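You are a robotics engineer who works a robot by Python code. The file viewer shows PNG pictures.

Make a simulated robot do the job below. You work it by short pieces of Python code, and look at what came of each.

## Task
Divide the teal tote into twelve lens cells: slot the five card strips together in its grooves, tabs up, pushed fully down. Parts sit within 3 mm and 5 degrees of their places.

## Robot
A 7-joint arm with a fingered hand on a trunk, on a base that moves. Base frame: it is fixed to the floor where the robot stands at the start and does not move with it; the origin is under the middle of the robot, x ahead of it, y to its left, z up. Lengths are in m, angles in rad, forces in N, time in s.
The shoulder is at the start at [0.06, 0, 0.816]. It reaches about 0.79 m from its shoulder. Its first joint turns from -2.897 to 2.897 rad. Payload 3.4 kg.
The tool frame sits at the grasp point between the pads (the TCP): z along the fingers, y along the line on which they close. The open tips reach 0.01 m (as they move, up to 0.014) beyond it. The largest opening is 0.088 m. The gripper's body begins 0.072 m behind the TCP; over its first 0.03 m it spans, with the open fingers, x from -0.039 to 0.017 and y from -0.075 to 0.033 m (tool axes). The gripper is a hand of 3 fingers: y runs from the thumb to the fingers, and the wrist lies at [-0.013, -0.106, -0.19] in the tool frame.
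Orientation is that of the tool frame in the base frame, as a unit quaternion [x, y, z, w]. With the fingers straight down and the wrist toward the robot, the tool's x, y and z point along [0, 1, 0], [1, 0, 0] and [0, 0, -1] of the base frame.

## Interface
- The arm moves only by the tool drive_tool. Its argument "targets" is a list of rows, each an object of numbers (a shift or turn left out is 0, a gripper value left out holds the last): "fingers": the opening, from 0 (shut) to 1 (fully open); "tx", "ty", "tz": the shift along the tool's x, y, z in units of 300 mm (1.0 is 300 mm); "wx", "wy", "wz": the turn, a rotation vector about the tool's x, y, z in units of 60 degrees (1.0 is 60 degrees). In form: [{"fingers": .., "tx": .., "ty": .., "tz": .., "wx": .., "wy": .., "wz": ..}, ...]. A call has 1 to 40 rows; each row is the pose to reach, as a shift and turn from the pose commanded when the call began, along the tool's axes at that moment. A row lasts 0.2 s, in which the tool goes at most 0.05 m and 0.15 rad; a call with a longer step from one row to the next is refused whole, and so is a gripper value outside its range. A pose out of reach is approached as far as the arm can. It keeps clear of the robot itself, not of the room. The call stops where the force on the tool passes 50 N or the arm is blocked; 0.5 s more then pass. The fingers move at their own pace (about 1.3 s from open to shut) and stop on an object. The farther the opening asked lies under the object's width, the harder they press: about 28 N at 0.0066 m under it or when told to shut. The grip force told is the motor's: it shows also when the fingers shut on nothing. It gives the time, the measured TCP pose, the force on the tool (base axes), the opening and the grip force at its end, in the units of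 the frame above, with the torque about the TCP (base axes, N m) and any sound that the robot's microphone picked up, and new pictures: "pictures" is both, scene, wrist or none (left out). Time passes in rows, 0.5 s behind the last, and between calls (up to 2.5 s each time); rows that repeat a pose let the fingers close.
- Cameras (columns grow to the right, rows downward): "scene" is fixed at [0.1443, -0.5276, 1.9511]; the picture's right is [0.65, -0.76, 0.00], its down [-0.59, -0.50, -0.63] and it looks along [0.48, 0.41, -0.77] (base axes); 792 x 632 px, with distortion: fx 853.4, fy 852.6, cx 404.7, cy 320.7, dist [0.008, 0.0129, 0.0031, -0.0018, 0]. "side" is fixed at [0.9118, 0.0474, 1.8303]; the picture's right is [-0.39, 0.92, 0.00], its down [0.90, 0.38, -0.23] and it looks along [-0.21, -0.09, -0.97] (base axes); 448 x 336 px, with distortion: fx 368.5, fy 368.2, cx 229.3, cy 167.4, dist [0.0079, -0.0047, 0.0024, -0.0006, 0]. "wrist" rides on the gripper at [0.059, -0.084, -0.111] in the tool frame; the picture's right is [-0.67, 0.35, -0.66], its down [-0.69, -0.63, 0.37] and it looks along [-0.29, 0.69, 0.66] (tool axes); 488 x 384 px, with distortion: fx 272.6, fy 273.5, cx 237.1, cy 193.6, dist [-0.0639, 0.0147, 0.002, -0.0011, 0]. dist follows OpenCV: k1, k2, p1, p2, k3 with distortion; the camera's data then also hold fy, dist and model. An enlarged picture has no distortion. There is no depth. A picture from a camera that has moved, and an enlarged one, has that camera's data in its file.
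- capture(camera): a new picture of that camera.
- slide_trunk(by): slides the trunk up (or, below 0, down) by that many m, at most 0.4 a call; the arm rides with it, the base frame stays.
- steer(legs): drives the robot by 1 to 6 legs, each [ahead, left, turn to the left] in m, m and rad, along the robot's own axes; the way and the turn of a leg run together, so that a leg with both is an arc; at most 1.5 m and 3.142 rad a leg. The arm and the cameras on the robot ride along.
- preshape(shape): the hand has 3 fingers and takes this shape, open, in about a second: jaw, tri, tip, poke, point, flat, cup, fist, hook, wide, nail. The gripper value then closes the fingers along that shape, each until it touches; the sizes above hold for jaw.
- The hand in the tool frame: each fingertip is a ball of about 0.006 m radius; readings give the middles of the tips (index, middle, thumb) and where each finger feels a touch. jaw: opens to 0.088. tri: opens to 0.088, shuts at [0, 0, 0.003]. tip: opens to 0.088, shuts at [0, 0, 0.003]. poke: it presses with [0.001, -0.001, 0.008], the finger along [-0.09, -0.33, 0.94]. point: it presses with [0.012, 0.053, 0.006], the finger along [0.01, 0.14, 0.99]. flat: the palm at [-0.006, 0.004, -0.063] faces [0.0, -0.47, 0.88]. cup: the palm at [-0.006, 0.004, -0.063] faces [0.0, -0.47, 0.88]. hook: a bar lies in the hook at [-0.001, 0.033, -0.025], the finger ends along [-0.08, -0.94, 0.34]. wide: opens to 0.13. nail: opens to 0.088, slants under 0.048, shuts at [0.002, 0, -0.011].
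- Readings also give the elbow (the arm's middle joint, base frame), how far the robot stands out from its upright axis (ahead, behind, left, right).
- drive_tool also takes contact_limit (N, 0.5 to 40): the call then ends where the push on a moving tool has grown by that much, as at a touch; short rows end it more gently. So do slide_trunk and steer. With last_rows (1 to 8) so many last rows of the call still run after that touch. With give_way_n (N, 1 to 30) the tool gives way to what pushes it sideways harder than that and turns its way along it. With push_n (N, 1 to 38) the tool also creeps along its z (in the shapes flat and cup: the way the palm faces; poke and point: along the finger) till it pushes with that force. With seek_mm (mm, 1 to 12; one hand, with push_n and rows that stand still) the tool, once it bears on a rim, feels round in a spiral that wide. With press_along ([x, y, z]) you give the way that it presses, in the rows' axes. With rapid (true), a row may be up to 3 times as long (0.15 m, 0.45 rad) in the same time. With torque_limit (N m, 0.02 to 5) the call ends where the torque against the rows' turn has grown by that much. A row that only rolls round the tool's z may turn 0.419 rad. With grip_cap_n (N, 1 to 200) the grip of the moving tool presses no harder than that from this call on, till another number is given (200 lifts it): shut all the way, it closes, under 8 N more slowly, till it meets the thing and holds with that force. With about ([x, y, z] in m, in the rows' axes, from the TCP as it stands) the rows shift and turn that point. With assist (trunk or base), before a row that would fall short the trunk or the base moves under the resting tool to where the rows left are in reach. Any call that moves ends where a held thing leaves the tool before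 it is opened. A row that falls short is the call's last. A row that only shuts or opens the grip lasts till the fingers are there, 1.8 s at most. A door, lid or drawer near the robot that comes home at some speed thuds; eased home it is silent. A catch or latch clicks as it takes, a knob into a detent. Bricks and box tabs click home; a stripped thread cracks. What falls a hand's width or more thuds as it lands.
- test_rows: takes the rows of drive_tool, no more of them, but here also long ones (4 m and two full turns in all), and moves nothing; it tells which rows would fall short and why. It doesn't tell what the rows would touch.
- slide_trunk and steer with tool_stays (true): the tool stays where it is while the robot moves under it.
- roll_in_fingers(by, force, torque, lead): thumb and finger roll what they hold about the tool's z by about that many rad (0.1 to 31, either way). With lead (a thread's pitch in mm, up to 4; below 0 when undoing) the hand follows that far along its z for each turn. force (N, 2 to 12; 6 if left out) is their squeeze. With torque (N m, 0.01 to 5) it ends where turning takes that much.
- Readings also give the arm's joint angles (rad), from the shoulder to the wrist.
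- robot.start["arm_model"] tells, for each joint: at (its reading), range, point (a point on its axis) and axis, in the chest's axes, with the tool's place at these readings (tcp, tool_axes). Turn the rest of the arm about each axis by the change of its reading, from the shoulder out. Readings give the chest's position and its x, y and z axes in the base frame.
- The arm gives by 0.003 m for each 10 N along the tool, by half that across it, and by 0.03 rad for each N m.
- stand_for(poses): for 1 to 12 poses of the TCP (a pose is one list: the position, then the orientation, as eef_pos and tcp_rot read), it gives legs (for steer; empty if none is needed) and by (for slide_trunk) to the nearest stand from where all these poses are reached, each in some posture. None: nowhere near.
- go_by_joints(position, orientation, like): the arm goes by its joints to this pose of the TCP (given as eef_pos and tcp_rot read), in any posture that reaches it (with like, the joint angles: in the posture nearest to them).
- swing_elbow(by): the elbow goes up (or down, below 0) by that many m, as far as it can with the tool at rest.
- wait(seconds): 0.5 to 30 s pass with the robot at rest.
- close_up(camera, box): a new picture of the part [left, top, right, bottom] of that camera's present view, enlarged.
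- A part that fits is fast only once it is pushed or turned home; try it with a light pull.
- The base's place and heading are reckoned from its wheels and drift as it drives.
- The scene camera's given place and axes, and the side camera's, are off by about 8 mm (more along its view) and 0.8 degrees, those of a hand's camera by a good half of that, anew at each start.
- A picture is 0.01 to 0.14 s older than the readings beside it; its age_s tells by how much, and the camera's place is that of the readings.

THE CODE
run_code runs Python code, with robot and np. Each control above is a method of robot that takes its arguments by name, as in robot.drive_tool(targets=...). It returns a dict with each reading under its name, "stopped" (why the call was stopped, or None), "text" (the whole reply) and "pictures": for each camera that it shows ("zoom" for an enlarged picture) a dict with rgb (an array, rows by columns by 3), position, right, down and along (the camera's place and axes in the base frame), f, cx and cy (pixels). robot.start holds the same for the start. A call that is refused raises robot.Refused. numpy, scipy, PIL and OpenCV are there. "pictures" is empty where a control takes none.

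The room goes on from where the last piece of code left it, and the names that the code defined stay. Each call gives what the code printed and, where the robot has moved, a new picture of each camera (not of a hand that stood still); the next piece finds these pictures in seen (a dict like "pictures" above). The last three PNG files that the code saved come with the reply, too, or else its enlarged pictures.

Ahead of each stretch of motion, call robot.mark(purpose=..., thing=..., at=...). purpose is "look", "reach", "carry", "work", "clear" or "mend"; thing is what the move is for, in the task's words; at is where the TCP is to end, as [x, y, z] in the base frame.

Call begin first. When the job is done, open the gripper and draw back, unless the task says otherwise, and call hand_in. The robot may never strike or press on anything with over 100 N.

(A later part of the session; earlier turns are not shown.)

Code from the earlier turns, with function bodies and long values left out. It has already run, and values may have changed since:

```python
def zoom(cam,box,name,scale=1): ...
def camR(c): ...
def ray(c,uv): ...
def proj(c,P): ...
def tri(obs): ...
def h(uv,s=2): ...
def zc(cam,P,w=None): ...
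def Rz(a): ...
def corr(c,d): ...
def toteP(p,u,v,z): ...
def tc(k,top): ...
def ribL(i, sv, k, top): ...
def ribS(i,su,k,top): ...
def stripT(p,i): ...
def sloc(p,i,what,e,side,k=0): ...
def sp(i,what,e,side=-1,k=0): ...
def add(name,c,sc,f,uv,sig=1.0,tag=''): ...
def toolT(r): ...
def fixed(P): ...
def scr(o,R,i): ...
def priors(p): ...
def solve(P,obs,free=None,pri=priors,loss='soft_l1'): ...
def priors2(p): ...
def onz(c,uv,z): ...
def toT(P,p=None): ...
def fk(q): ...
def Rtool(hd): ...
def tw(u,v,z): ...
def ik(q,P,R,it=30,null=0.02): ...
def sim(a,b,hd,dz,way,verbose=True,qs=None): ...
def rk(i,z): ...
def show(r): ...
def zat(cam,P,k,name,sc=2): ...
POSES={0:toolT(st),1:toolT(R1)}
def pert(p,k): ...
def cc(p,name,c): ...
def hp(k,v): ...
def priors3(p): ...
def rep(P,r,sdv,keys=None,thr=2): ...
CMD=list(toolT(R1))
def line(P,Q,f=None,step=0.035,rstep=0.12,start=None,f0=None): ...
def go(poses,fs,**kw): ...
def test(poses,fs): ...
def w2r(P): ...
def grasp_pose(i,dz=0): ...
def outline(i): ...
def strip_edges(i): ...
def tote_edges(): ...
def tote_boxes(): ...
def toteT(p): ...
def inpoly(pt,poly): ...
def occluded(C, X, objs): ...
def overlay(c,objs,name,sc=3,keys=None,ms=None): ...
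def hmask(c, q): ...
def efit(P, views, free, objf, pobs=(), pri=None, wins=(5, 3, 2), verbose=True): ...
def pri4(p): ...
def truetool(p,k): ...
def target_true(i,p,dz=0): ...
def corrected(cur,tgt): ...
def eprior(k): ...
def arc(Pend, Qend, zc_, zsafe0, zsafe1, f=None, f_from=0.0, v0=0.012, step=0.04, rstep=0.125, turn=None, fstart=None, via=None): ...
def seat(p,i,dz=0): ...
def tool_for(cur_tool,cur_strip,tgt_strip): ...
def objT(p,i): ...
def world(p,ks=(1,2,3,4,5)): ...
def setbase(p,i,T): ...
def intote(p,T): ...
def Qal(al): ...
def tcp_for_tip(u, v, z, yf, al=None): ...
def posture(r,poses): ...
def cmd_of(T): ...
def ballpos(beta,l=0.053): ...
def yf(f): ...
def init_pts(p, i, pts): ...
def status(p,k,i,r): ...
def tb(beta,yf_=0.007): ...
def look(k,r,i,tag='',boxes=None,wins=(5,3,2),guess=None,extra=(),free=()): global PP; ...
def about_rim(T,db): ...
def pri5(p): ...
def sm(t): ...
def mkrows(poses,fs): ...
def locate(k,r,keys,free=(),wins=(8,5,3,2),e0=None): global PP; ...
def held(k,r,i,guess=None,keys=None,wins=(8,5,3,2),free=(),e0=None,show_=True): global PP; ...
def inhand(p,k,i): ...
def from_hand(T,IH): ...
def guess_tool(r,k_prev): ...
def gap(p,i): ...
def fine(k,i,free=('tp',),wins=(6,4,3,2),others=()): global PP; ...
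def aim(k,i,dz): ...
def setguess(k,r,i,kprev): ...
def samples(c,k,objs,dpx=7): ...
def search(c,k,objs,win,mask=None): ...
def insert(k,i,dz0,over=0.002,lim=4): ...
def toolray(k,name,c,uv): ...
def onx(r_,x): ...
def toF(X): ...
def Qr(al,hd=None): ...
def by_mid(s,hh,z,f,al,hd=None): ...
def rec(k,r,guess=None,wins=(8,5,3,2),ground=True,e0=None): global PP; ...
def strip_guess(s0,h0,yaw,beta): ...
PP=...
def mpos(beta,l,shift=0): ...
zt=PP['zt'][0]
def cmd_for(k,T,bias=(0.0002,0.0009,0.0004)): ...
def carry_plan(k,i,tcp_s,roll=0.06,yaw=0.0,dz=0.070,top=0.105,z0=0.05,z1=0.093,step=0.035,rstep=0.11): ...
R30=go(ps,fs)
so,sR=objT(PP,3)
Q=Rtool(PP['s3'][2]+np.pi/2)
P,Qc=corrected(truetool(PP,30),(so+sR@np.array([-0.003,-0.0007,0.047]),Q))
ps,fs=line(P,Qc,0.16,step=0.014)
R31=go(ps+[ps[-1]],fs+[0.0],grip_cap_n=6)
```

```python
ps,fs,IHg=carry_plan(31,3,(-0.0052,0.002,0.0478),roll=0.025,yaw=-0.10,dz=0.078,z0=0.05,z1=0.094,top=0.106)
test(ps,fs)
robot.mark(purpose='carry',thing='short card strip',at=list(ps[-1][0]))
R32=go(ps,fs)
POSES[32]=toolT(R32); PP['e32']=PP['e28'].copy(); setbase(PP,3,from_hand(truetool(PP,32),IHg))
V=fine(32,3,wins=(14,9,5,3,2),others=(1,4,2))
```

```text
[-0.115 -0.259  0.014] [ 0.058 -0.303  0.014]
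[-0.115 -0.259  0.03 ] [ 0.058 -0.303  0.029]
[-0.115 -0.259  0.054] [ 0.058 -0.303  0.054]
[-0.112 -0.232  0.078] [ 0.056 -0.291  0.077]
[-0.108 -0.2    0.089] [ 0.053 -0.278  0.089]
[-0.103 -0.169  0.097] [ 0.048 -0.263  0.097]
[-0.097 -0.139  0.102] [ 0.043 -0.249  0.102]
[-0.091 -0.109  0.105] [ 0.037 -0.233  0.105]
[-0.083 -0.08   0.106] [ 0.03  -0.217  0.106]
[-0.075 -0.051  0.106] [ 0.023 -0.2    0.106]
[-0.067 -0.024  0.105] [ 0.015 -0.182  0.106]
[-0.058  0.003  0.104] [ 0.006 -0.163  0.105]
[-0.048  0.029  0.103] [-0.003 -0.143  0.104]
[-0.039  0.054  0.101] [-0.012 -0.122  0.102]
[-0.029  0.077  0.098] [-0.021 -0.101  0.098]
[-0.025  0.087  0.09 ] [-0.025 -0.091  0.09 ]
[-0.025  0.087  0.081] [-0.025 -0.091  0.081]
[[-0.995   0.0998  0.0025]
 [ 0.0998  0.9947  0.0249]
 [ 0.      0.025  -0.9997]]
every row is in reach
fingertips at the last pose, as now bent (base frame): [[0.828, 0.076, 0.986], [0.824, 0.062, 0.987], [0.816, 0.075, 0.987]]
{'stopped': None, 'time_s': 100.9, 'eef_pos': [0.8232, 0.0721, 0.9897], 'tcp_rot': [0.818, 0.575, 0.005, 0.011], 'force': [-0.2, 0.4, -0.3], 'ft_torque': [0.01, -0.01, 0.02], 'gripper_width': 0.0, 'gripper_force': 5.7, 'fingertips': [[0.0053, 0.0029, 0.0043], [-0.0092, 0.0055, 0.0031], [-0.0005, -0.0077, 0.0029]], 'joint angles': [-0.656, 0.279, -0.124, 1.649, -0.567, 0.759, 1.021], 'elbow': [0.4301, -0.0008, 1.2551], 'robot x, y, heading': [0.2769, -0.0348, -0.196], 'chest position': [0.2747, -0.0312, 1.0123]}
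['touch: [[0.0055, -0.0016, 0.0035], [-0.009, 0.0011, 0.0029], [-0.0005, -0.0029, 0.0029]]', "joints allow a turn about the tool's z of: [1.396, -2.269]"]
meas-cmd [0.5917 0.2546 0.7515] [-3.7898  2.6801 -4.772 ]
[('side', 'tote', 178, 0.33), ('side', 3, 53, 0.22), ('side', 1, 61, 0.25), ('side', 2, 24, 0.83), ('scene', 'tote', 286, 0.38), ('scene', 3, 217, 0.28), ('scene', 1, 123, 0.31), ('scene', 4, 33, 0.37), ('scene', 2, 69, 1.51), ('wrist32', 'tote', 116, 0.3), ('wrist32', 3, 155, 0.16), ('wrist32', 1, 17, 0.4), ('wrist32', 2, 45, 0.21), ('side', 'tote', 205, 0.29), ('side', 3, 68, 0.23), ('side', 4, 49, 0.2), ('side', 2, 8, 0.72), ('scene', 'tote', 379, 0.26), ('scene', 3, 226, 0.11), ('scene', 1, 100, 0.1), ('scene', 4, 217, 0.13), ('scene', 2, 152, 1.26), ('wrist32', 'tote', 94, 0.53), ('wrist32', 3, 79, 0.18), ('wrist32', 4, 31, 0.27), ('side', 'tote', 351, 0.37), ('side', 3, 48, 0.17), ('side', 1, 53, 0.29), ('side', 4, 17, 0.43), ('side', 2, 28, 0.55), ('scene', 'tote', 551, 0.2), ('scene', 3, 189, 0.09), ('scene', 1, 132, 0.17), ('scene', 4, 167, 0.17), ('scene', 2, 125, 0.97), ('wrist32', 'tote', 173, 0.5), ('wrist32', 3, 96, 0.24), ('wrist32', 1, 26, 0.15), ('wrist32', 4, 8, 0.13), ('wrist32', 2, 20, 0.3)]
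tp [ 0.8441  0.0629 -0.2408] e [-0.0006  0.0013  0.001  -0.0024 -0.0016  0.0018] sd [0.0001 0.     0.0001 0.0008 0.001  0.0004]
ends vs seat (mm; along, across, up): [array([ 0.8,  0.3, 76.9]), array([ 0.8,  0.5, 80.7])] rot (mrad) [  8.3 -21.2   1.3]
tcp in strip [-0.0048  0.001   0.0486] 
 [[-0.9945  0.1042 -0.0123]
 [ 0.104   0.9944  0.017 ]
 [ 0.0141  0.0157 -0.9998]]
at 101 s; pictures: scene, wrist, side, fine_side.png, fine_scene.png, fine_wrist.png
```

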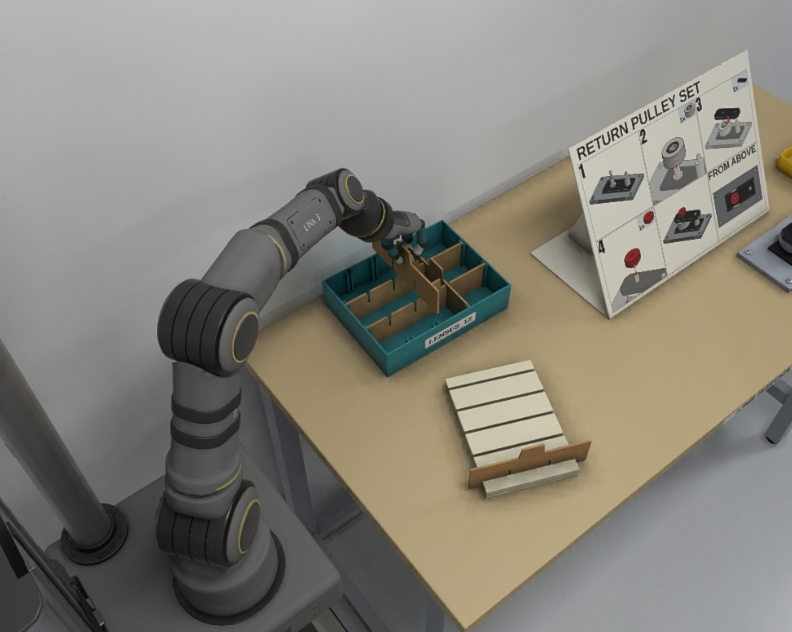

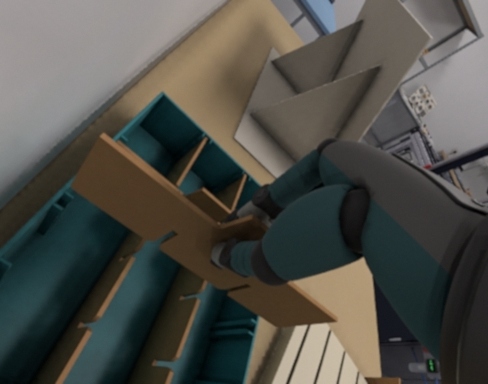

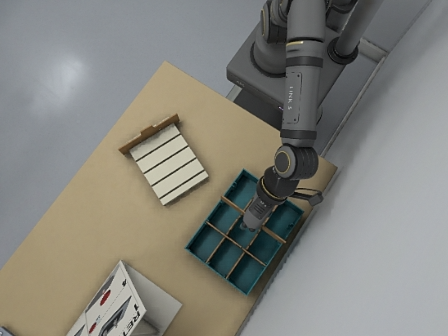

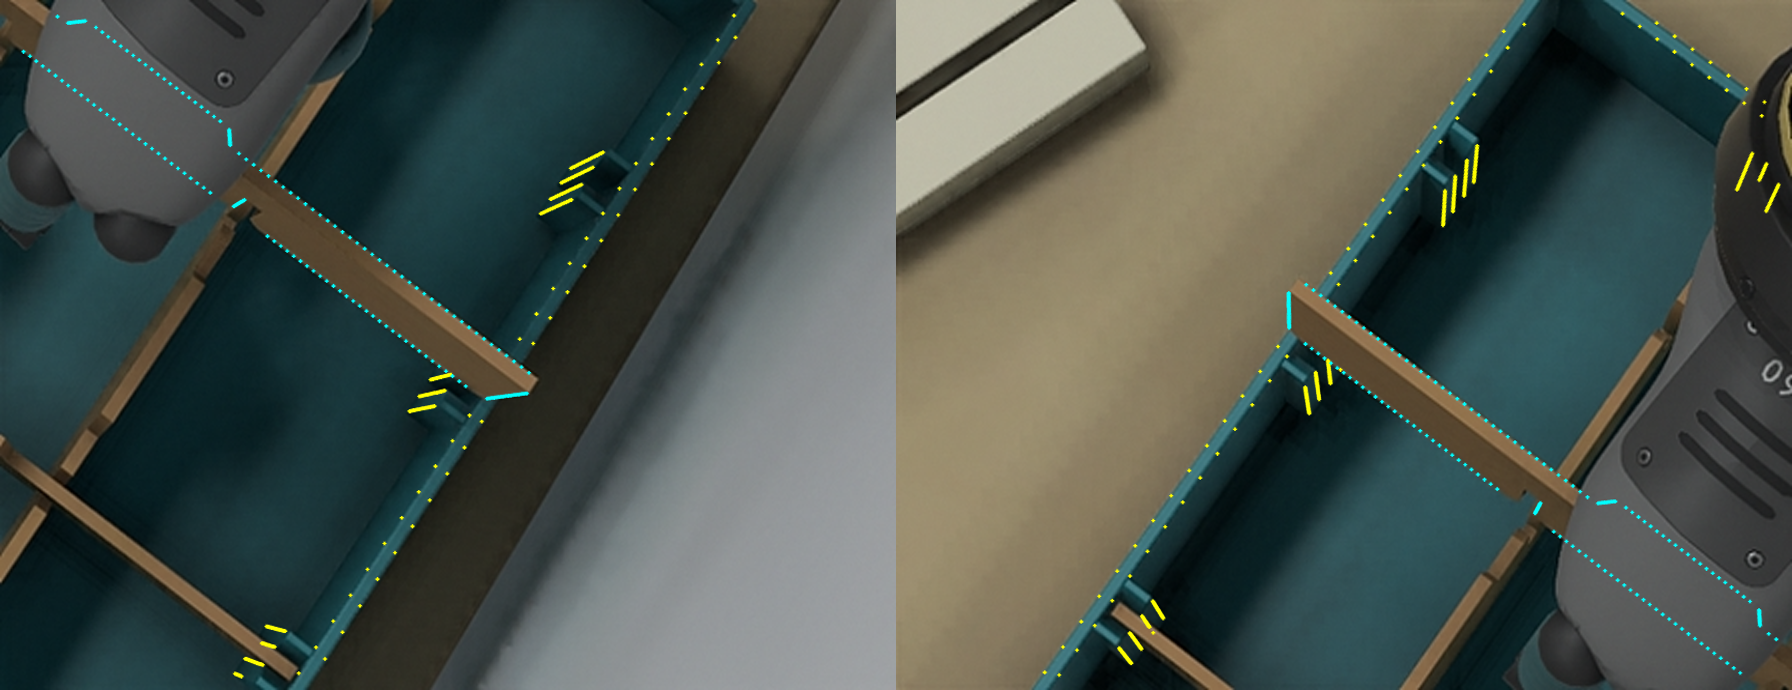

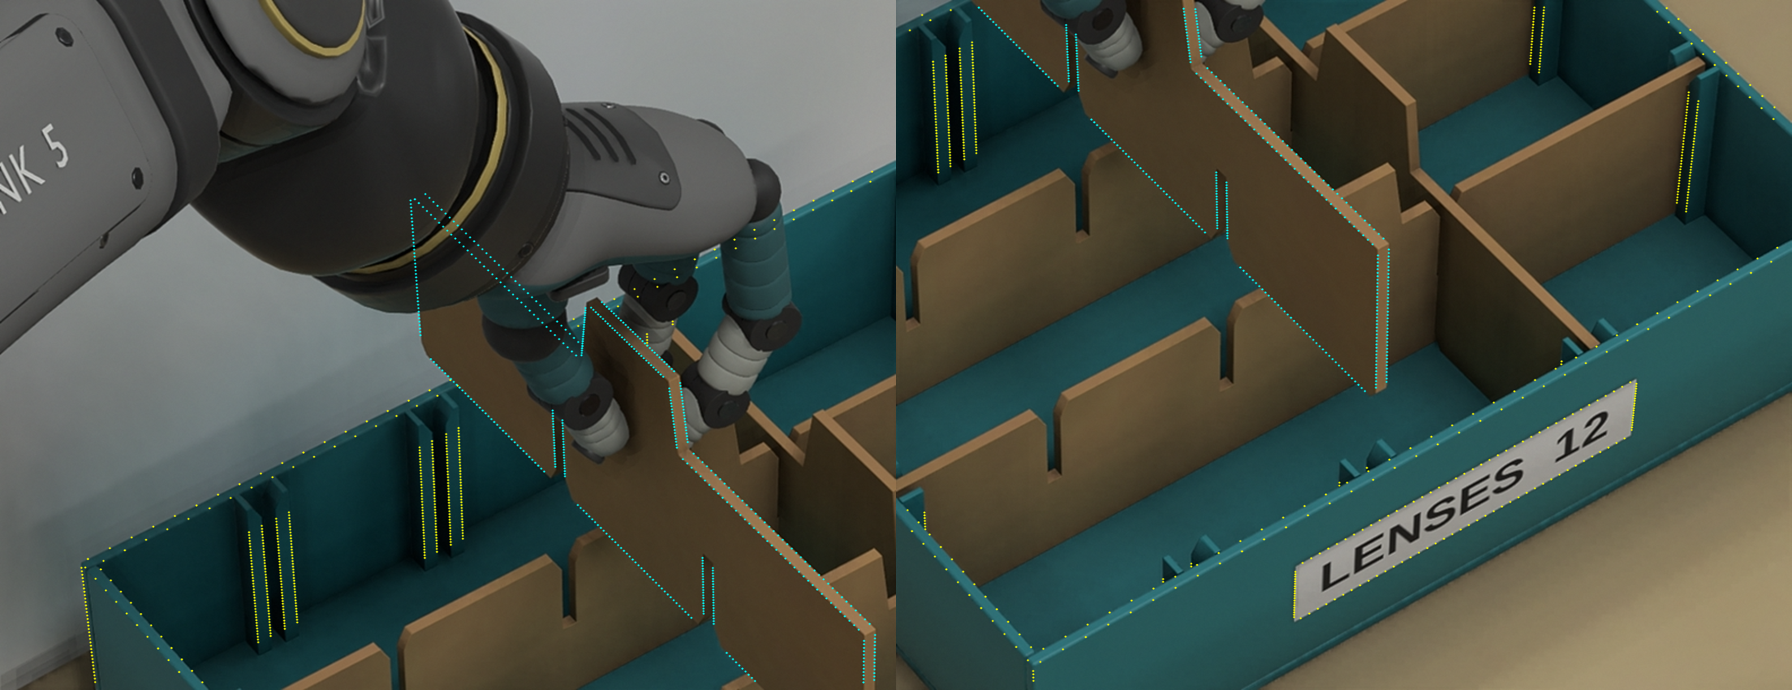

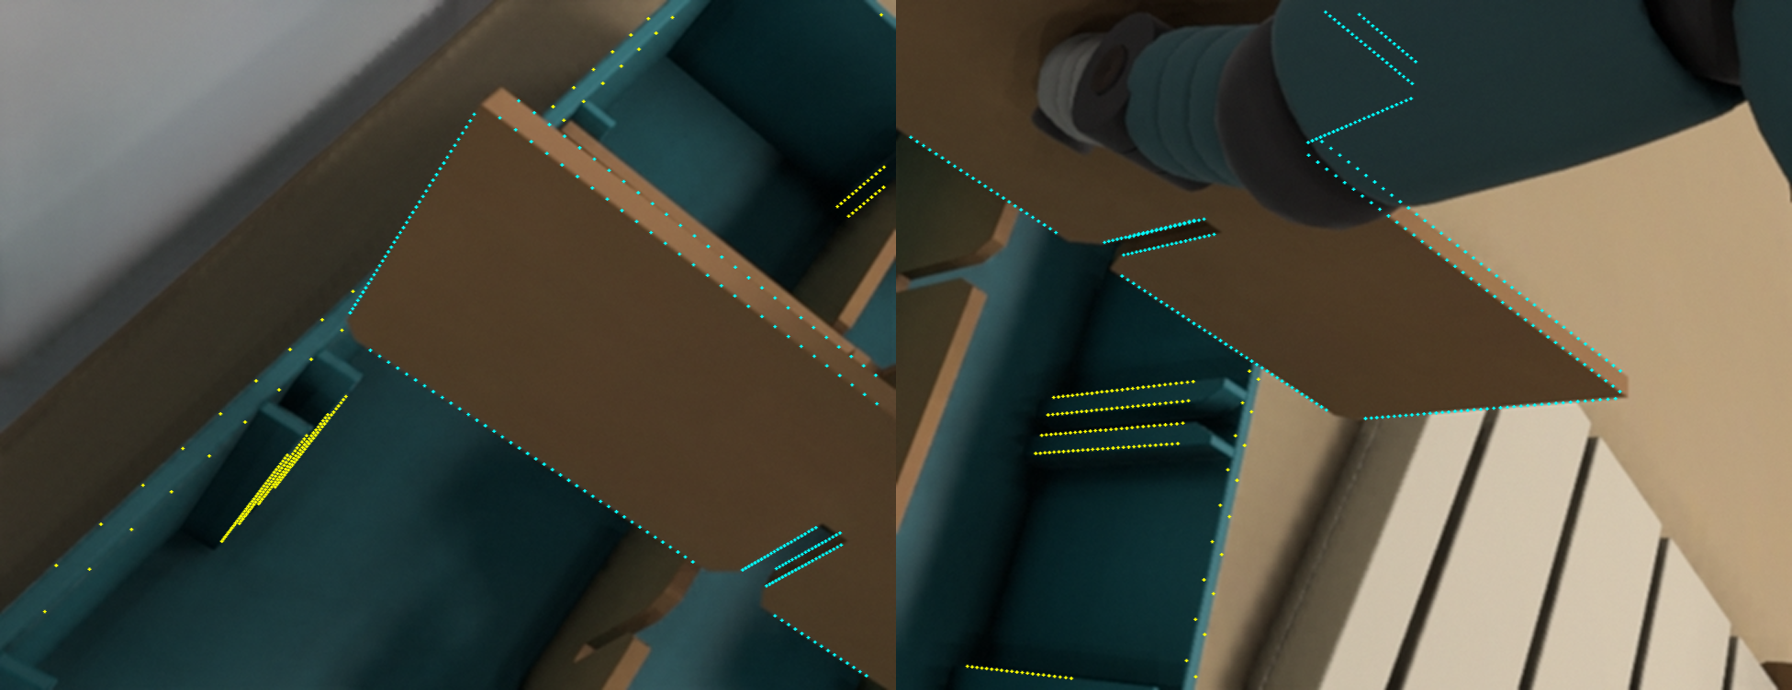

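```python
R33=insert(32,3,0.076)
setguess(33,R33,3,32); gap(PP,3)
```

```text
{'stopped': None, 'time_s': 105.5, 'eef_pos': [0.8234, 0.0729, 0.9105], 'tcp_rot': [0.818, 0.575, 0.013, -0.001], 'force': [-0.8, 0.1, 3.0], 'ft_torque': [-0.02, -0.01, 0.05], 'gripper_width': 0.0, 'gripper_force': 6.2, 'fingertips': [[0.0053, 0.0029, 0.0043], [-0.0092, 0.0055, 0.0031], [0.0003, -0.0072, 0.0027]], 'joint angles': [-0.686, 0.382, -0.175, 1.778, -0.658, 0.541, 1.194], 'elbow': [0.4483, 0.0105, 1.2421], 'robot x, y, heading': [0.2769, -0.0348, -0.196], 'chest position': [0.2744, -0.0312, 1.0124]}
['touch: [[0.0043, -0.0008, 0.0035], [-0.009, 0.0004, 0.0031], [0.0004, -0.0028, 0.0028]]', "joints allow a turn about the tool's z of: [1.745, -2.618]"]
meas-cmd [0.8765 1.2925 2.2259] [ 2.4345  0.5168 -3.1715]
ends vs seat (mm; along, across, up): [array([-1.4, -0.1,  0. ]), array([-1.4,  0.2, -1.1])] rot (mrad) [0.7 6.6 1.6]
at 106 s; pictures: scene, wrist, side
```

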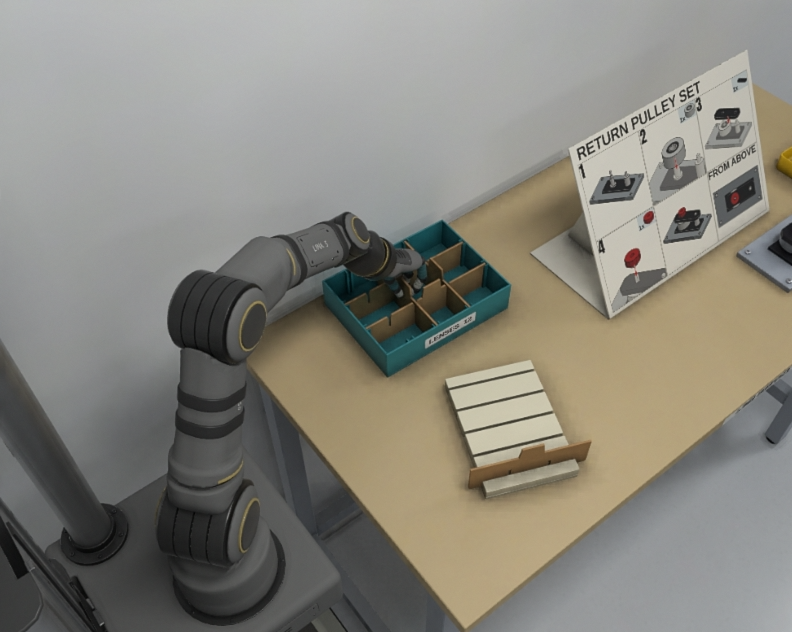

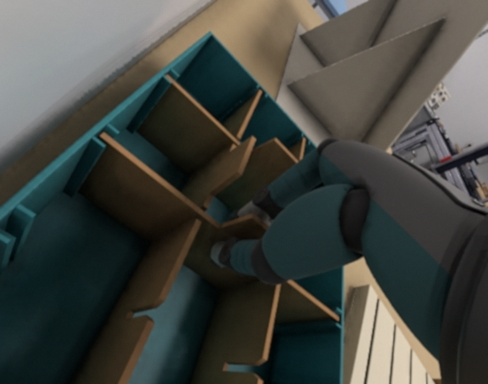

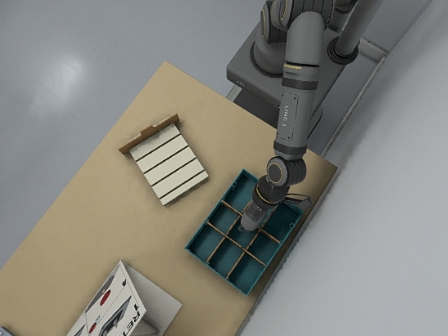

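```python
for j in (2,3): setbase(PP,j,seat(PP,j,0))
V=fine(33,3,wins=(5,3,2),others=(1,4,2),free=('f2',))
gap(PP,2)
```

```text
[('side', 'tote', 193, 0.25), ('side', 3, 23, 0.03), ('side', 1, 64, 0.2), ('side', 4, 5, 1.51), ('side', 2, 46, 0.2), ('scene', 'tote', 230, 0.26), ('scene', 3, 123, 0.11), ('scene', 1, 69, 0.41), ('scene', 4, 179, 0.69), ('scene', 2, 71, 0.08), ('wrist33', 'tote', 101, 1.37), ('wrist33', 3, 54, 0.62), ('wrist33', 1, 18, 0.69), ('side', 'tote', 199, 0.36), ('side', 3, 25, 0.04), ('side', 1, 8, 0.54), ('side', 4, 45, 0.37), ('side', 2, 25, 0.28), ('scene', 'tote', 236, 0.31), ('scene', 3, 95, 0.08), ('scene', 1, 10, 0.43), ('scene', 4, 157, 0.74), ('scene', 2, 51, 0.08), ('wrist33', 'tote', 21, 0.56), ('wrist33', 3, 1, 0.05), ('wrist33', 1, 14, 0.47), ('wrist33', 4, 32, 0.65), ('side', 'tote', 357, 0.4), ('side', 3, 15, 0.12), ('side', 1, 40, 0.26), ('side', 4, 23, 0.58), ('side', 2, 45, 0.26), ('scene', 'tote', 465, 0.16), ('scene', 3, 89, 0.12), ('scene', 1, 69, 0.27), ('scene', 4, 201, 0.29), ('scene', 2, 109, 0.16), ('wrist33', 'tote', 185, 0.67), ('wrist33', 3, 46, 0.47), ('wrist33', 1, 58, 0.48), ('wrist33', 4, 13, 0.42), ('wrist33', 2, 28, 0.41)]
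tp [ 0.8441  0.0629 -0.2408] e [-0.0025  0.0008  0.0004  0.0084  0.0017 -0.0037] sd [0.0002 0.0002 0.0001 0.0037 0.0027 0.0009]
ends vs seat (mm; along, across, up): [array([ 0.4, -0. , -0.3]), array([ 0.4,  0.1, -0.1])] rot (mrad) [-8.1 -1.4  0.4]
tcp in strip [-0.0053 -0.0011  0.0476] 
 [[-0.9936  0.1088 -0.03  ]
 [ 0.1082  0.9939  0.0202]
 [ 0.032   0.0168 -0.9993]]
ends vs seat (mm; along, across, up): [array([-0.2, -0.7, -0.1]), array([-0.2, -0.6,  0.1])] rot (mrad) [-5.2 -1.4  0.3]
at 106 s; pictures: fine_side.png, fine_scene.png, fine_wrist.png
```

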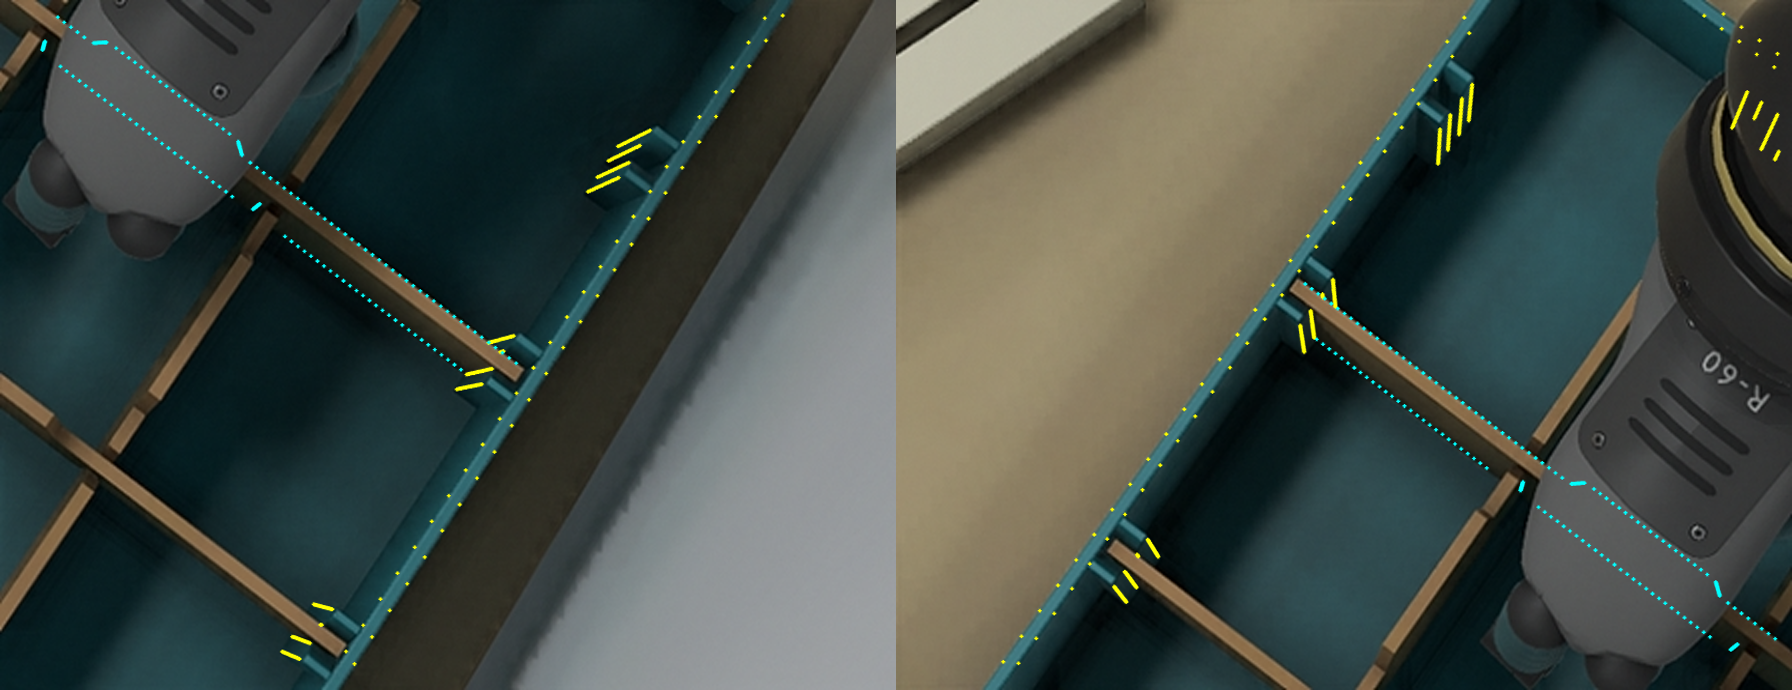

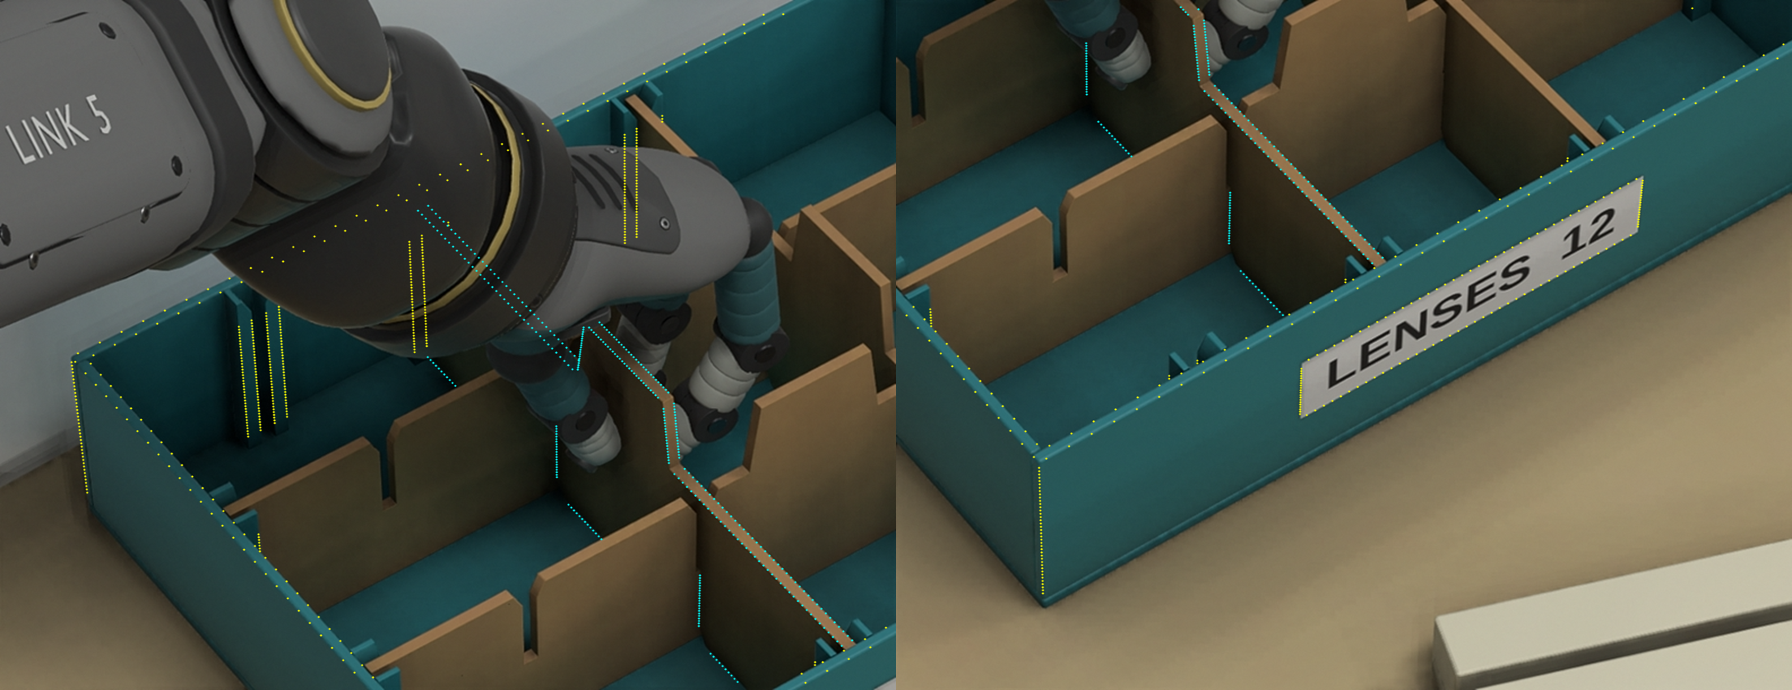

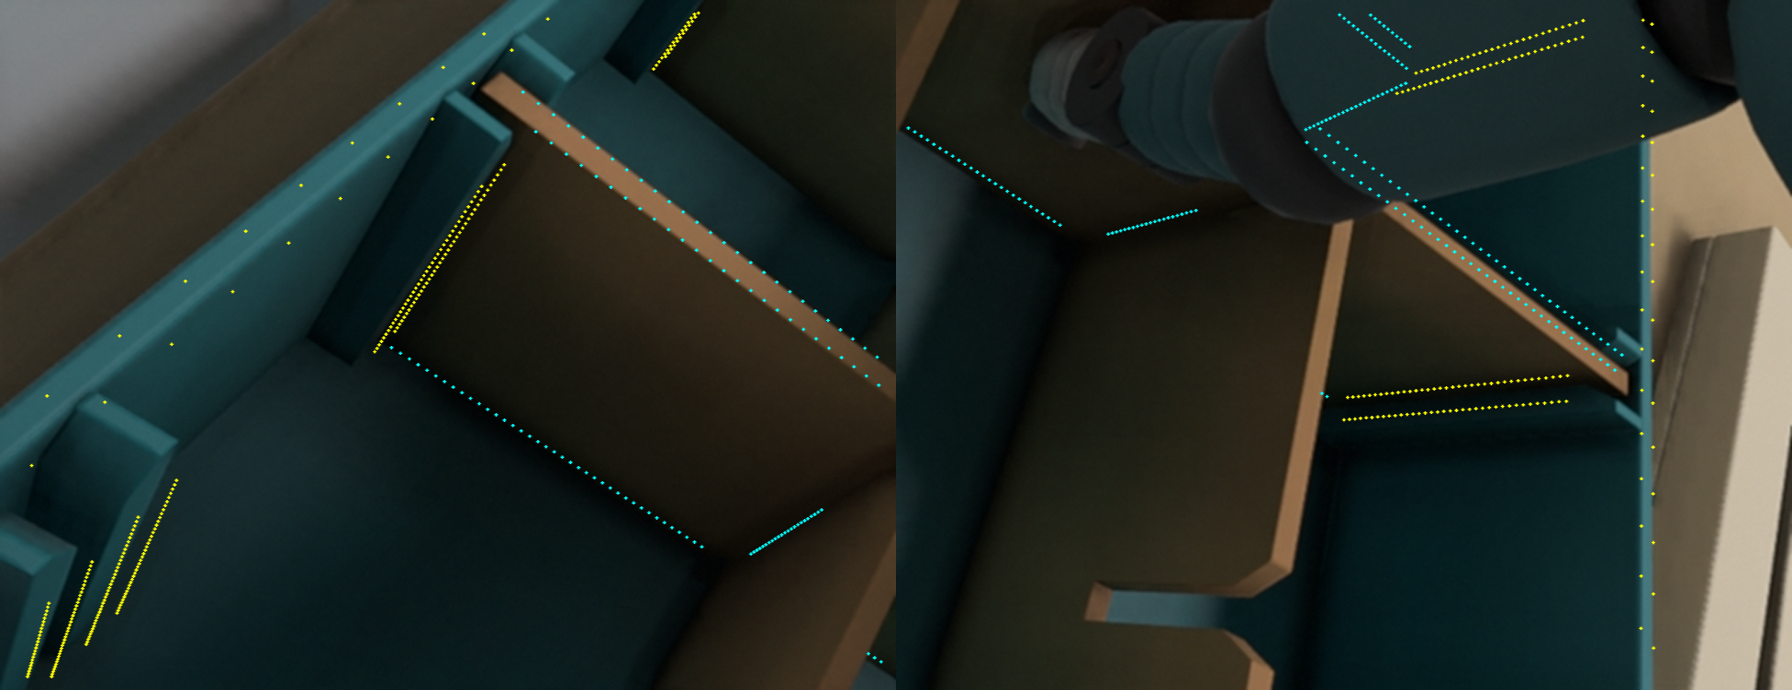

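```python
robot.mark(purpose='clear',thing='short card strip',at=list(CMD[0]+[0,0,0.045]))
r=go([(CMD[0]+[0,0,0.002],CMD[1])]*2+line(CMD[0]+[0,0,0.045],CMD[1],step=0.016)[0],[0.16]*6)
setbase(PP,3,objT(PP,3))
P,Q=cmd_for(30,target_true(5,PP,0.044),bias=(0.0008,0.0008,0.0005))
ps,fs=arc(P,Q,zt+0.12,zt+0.099,zt+0.104,f=0.16,v0=0.015,step=0.04)
t=robot.test_rows(targets=mkrows(ps,fs))['text']; print(t)
if t.startswith('every row'):
    robot.mark(purpose='reach',thing='short card strip',at=list(target_true(5,PP)[0]))
    R34=go(ps,fs)
    setbase(PP,5,stripT(PP,5))
    V=locate(34,R34,['tote',1,4,5],free=('f5',),e0=PP['e30'])
    status(PP,34,5,R34); print('f5',PP['f5'])
```

```text
{'stopped': None, 'time_s': 107.2, 'eef_pos': [0.8241, 0.072, 0.9525], 'tcp_rot': [0.818, 0.575, 0.013, -0.001], 'force': [0.5, 0.1, -0.1], 'ft_torque': [-0.01, 0.0, 0.0], 'gripper_width': 0.0112, 'gripper_force': 0.1, 'fingertips': [[0.0051, 0.0129, 0.004], [-0.0098, 0.0133, 0.0041], [0.0003, -0.0139, 0.003]], 'joint angles': [-0.654, 0.314, -0.138, 1.721, -0.583, 0.648, 1.082], 'elbow': [0.4373, 0.0022, 1.2473], 'robot x, y, heading': [0.2769, -0.0348, -0.196], 'chest position': [0.2747, -0.0312, 1.0123]}
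["joints allow a turn about the tool's z of: [1.571, -2.443]"]
meas-cmd [ 1.5765  0.3925 -0.7741] [ 2.4345  0.5168 -3.1715]
every row is in reach
fingertips at the last pose, as now bent (base frame): [[0.706, -0.25, 0.953], [0.718, -0.258, 0.953], [0.695, -0.275, 0.954]]
{'stopped': None, 'time_s': 110.4, 'eef_pos': [0.7022, -0.2649, 0.9577], 'tcp_rot': [0.297, 0.955, 0.001, -0.004], 'force': [-0.2, 0.4, 0.6], 'ft_torque': [-0.01, -0.02, -0.02], 'gripper_width': 0.0112, 'gripper_force': 0.0, 'fingertips': [[0.0051, 0.0129, 0.004], [-0.0098, 0.0133, 0.0041], [0.0003, -0.0139, 0.003]], 'joint angles': [0.419, 0.483, -0.223, 1.466, 0.738, 1.428, -1.979], 'elbow': [0.4529, -0.1406, 1.2242], 'robot x, y, heading': [0.2769, -0.0348, -0.196], 'chest position': [0.2757, -0.0311, 1.012]}
["joints allow a turn about the tool's z of: [1.222, -1.047]"]
meas-cmd [-1.9835 -0.3683  1.7672] [ 3.4257  4.1809 -8.2145]
n2 258.1 258.2 195.7 (385, 488, 3)
n4 393.4 377.9 96.4 (385, 488, 3)
n3 1273.9 522.9 324.0 (333, 448, 3)
[('wrist34', 'tote', 116, 0.49), ('wrist34', 1, 11, 0.37), ('wrist34', 4, 23, 0.19), ('wrist34', 5, 48, 0.14), ('wrist34', 'tote', 3, 0.2), ('wrist34', 5, 101, 0.11), ('side', 5, 51, 0.1)]
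e [ 0.0001  0.0003  0.0007  0.0027 -0.0028 -0.0001] [0.0004 0.0005 0.0008 0.0033 0.0035 0.0014]
strip in tote [-0.0565 -0.351   0.0043] 
 [[ 0.9381  0.3463  0.0012]
 [-0.3463  0.9381 -0.0005]
 [-0.0014  0.0001  1.    ]]
tool axes in strip
 [[-0.9999  0.0086 -0.0061]
 [ 0.0086  1.      0.0033]
 [ 0.0061  0.0033 -1.    ]] 
tcp in strip [-0.0034 -0.0021  0.0937]  tcp in tote [-0.0602 -0.3519  0.0979]
tip in strip [-0.0084  0.0109  0.0897] tote [-0.0604 -0.338   0.094 ]
tip in strip [0.0065 0.0111 0.0895] tote [-0.0464 -0.3429  0.0938]
tip in strip [-0.0038 -0.016   0.0906] tote [-0.0655 -0.3647  0.0949]
f5 [ 0.     -0.0002 -0.0005  0.0008  0.0014  0.0004]
at 110 s; pictures: scene, wrist, side, n4.png, n3.png, n2.png
```

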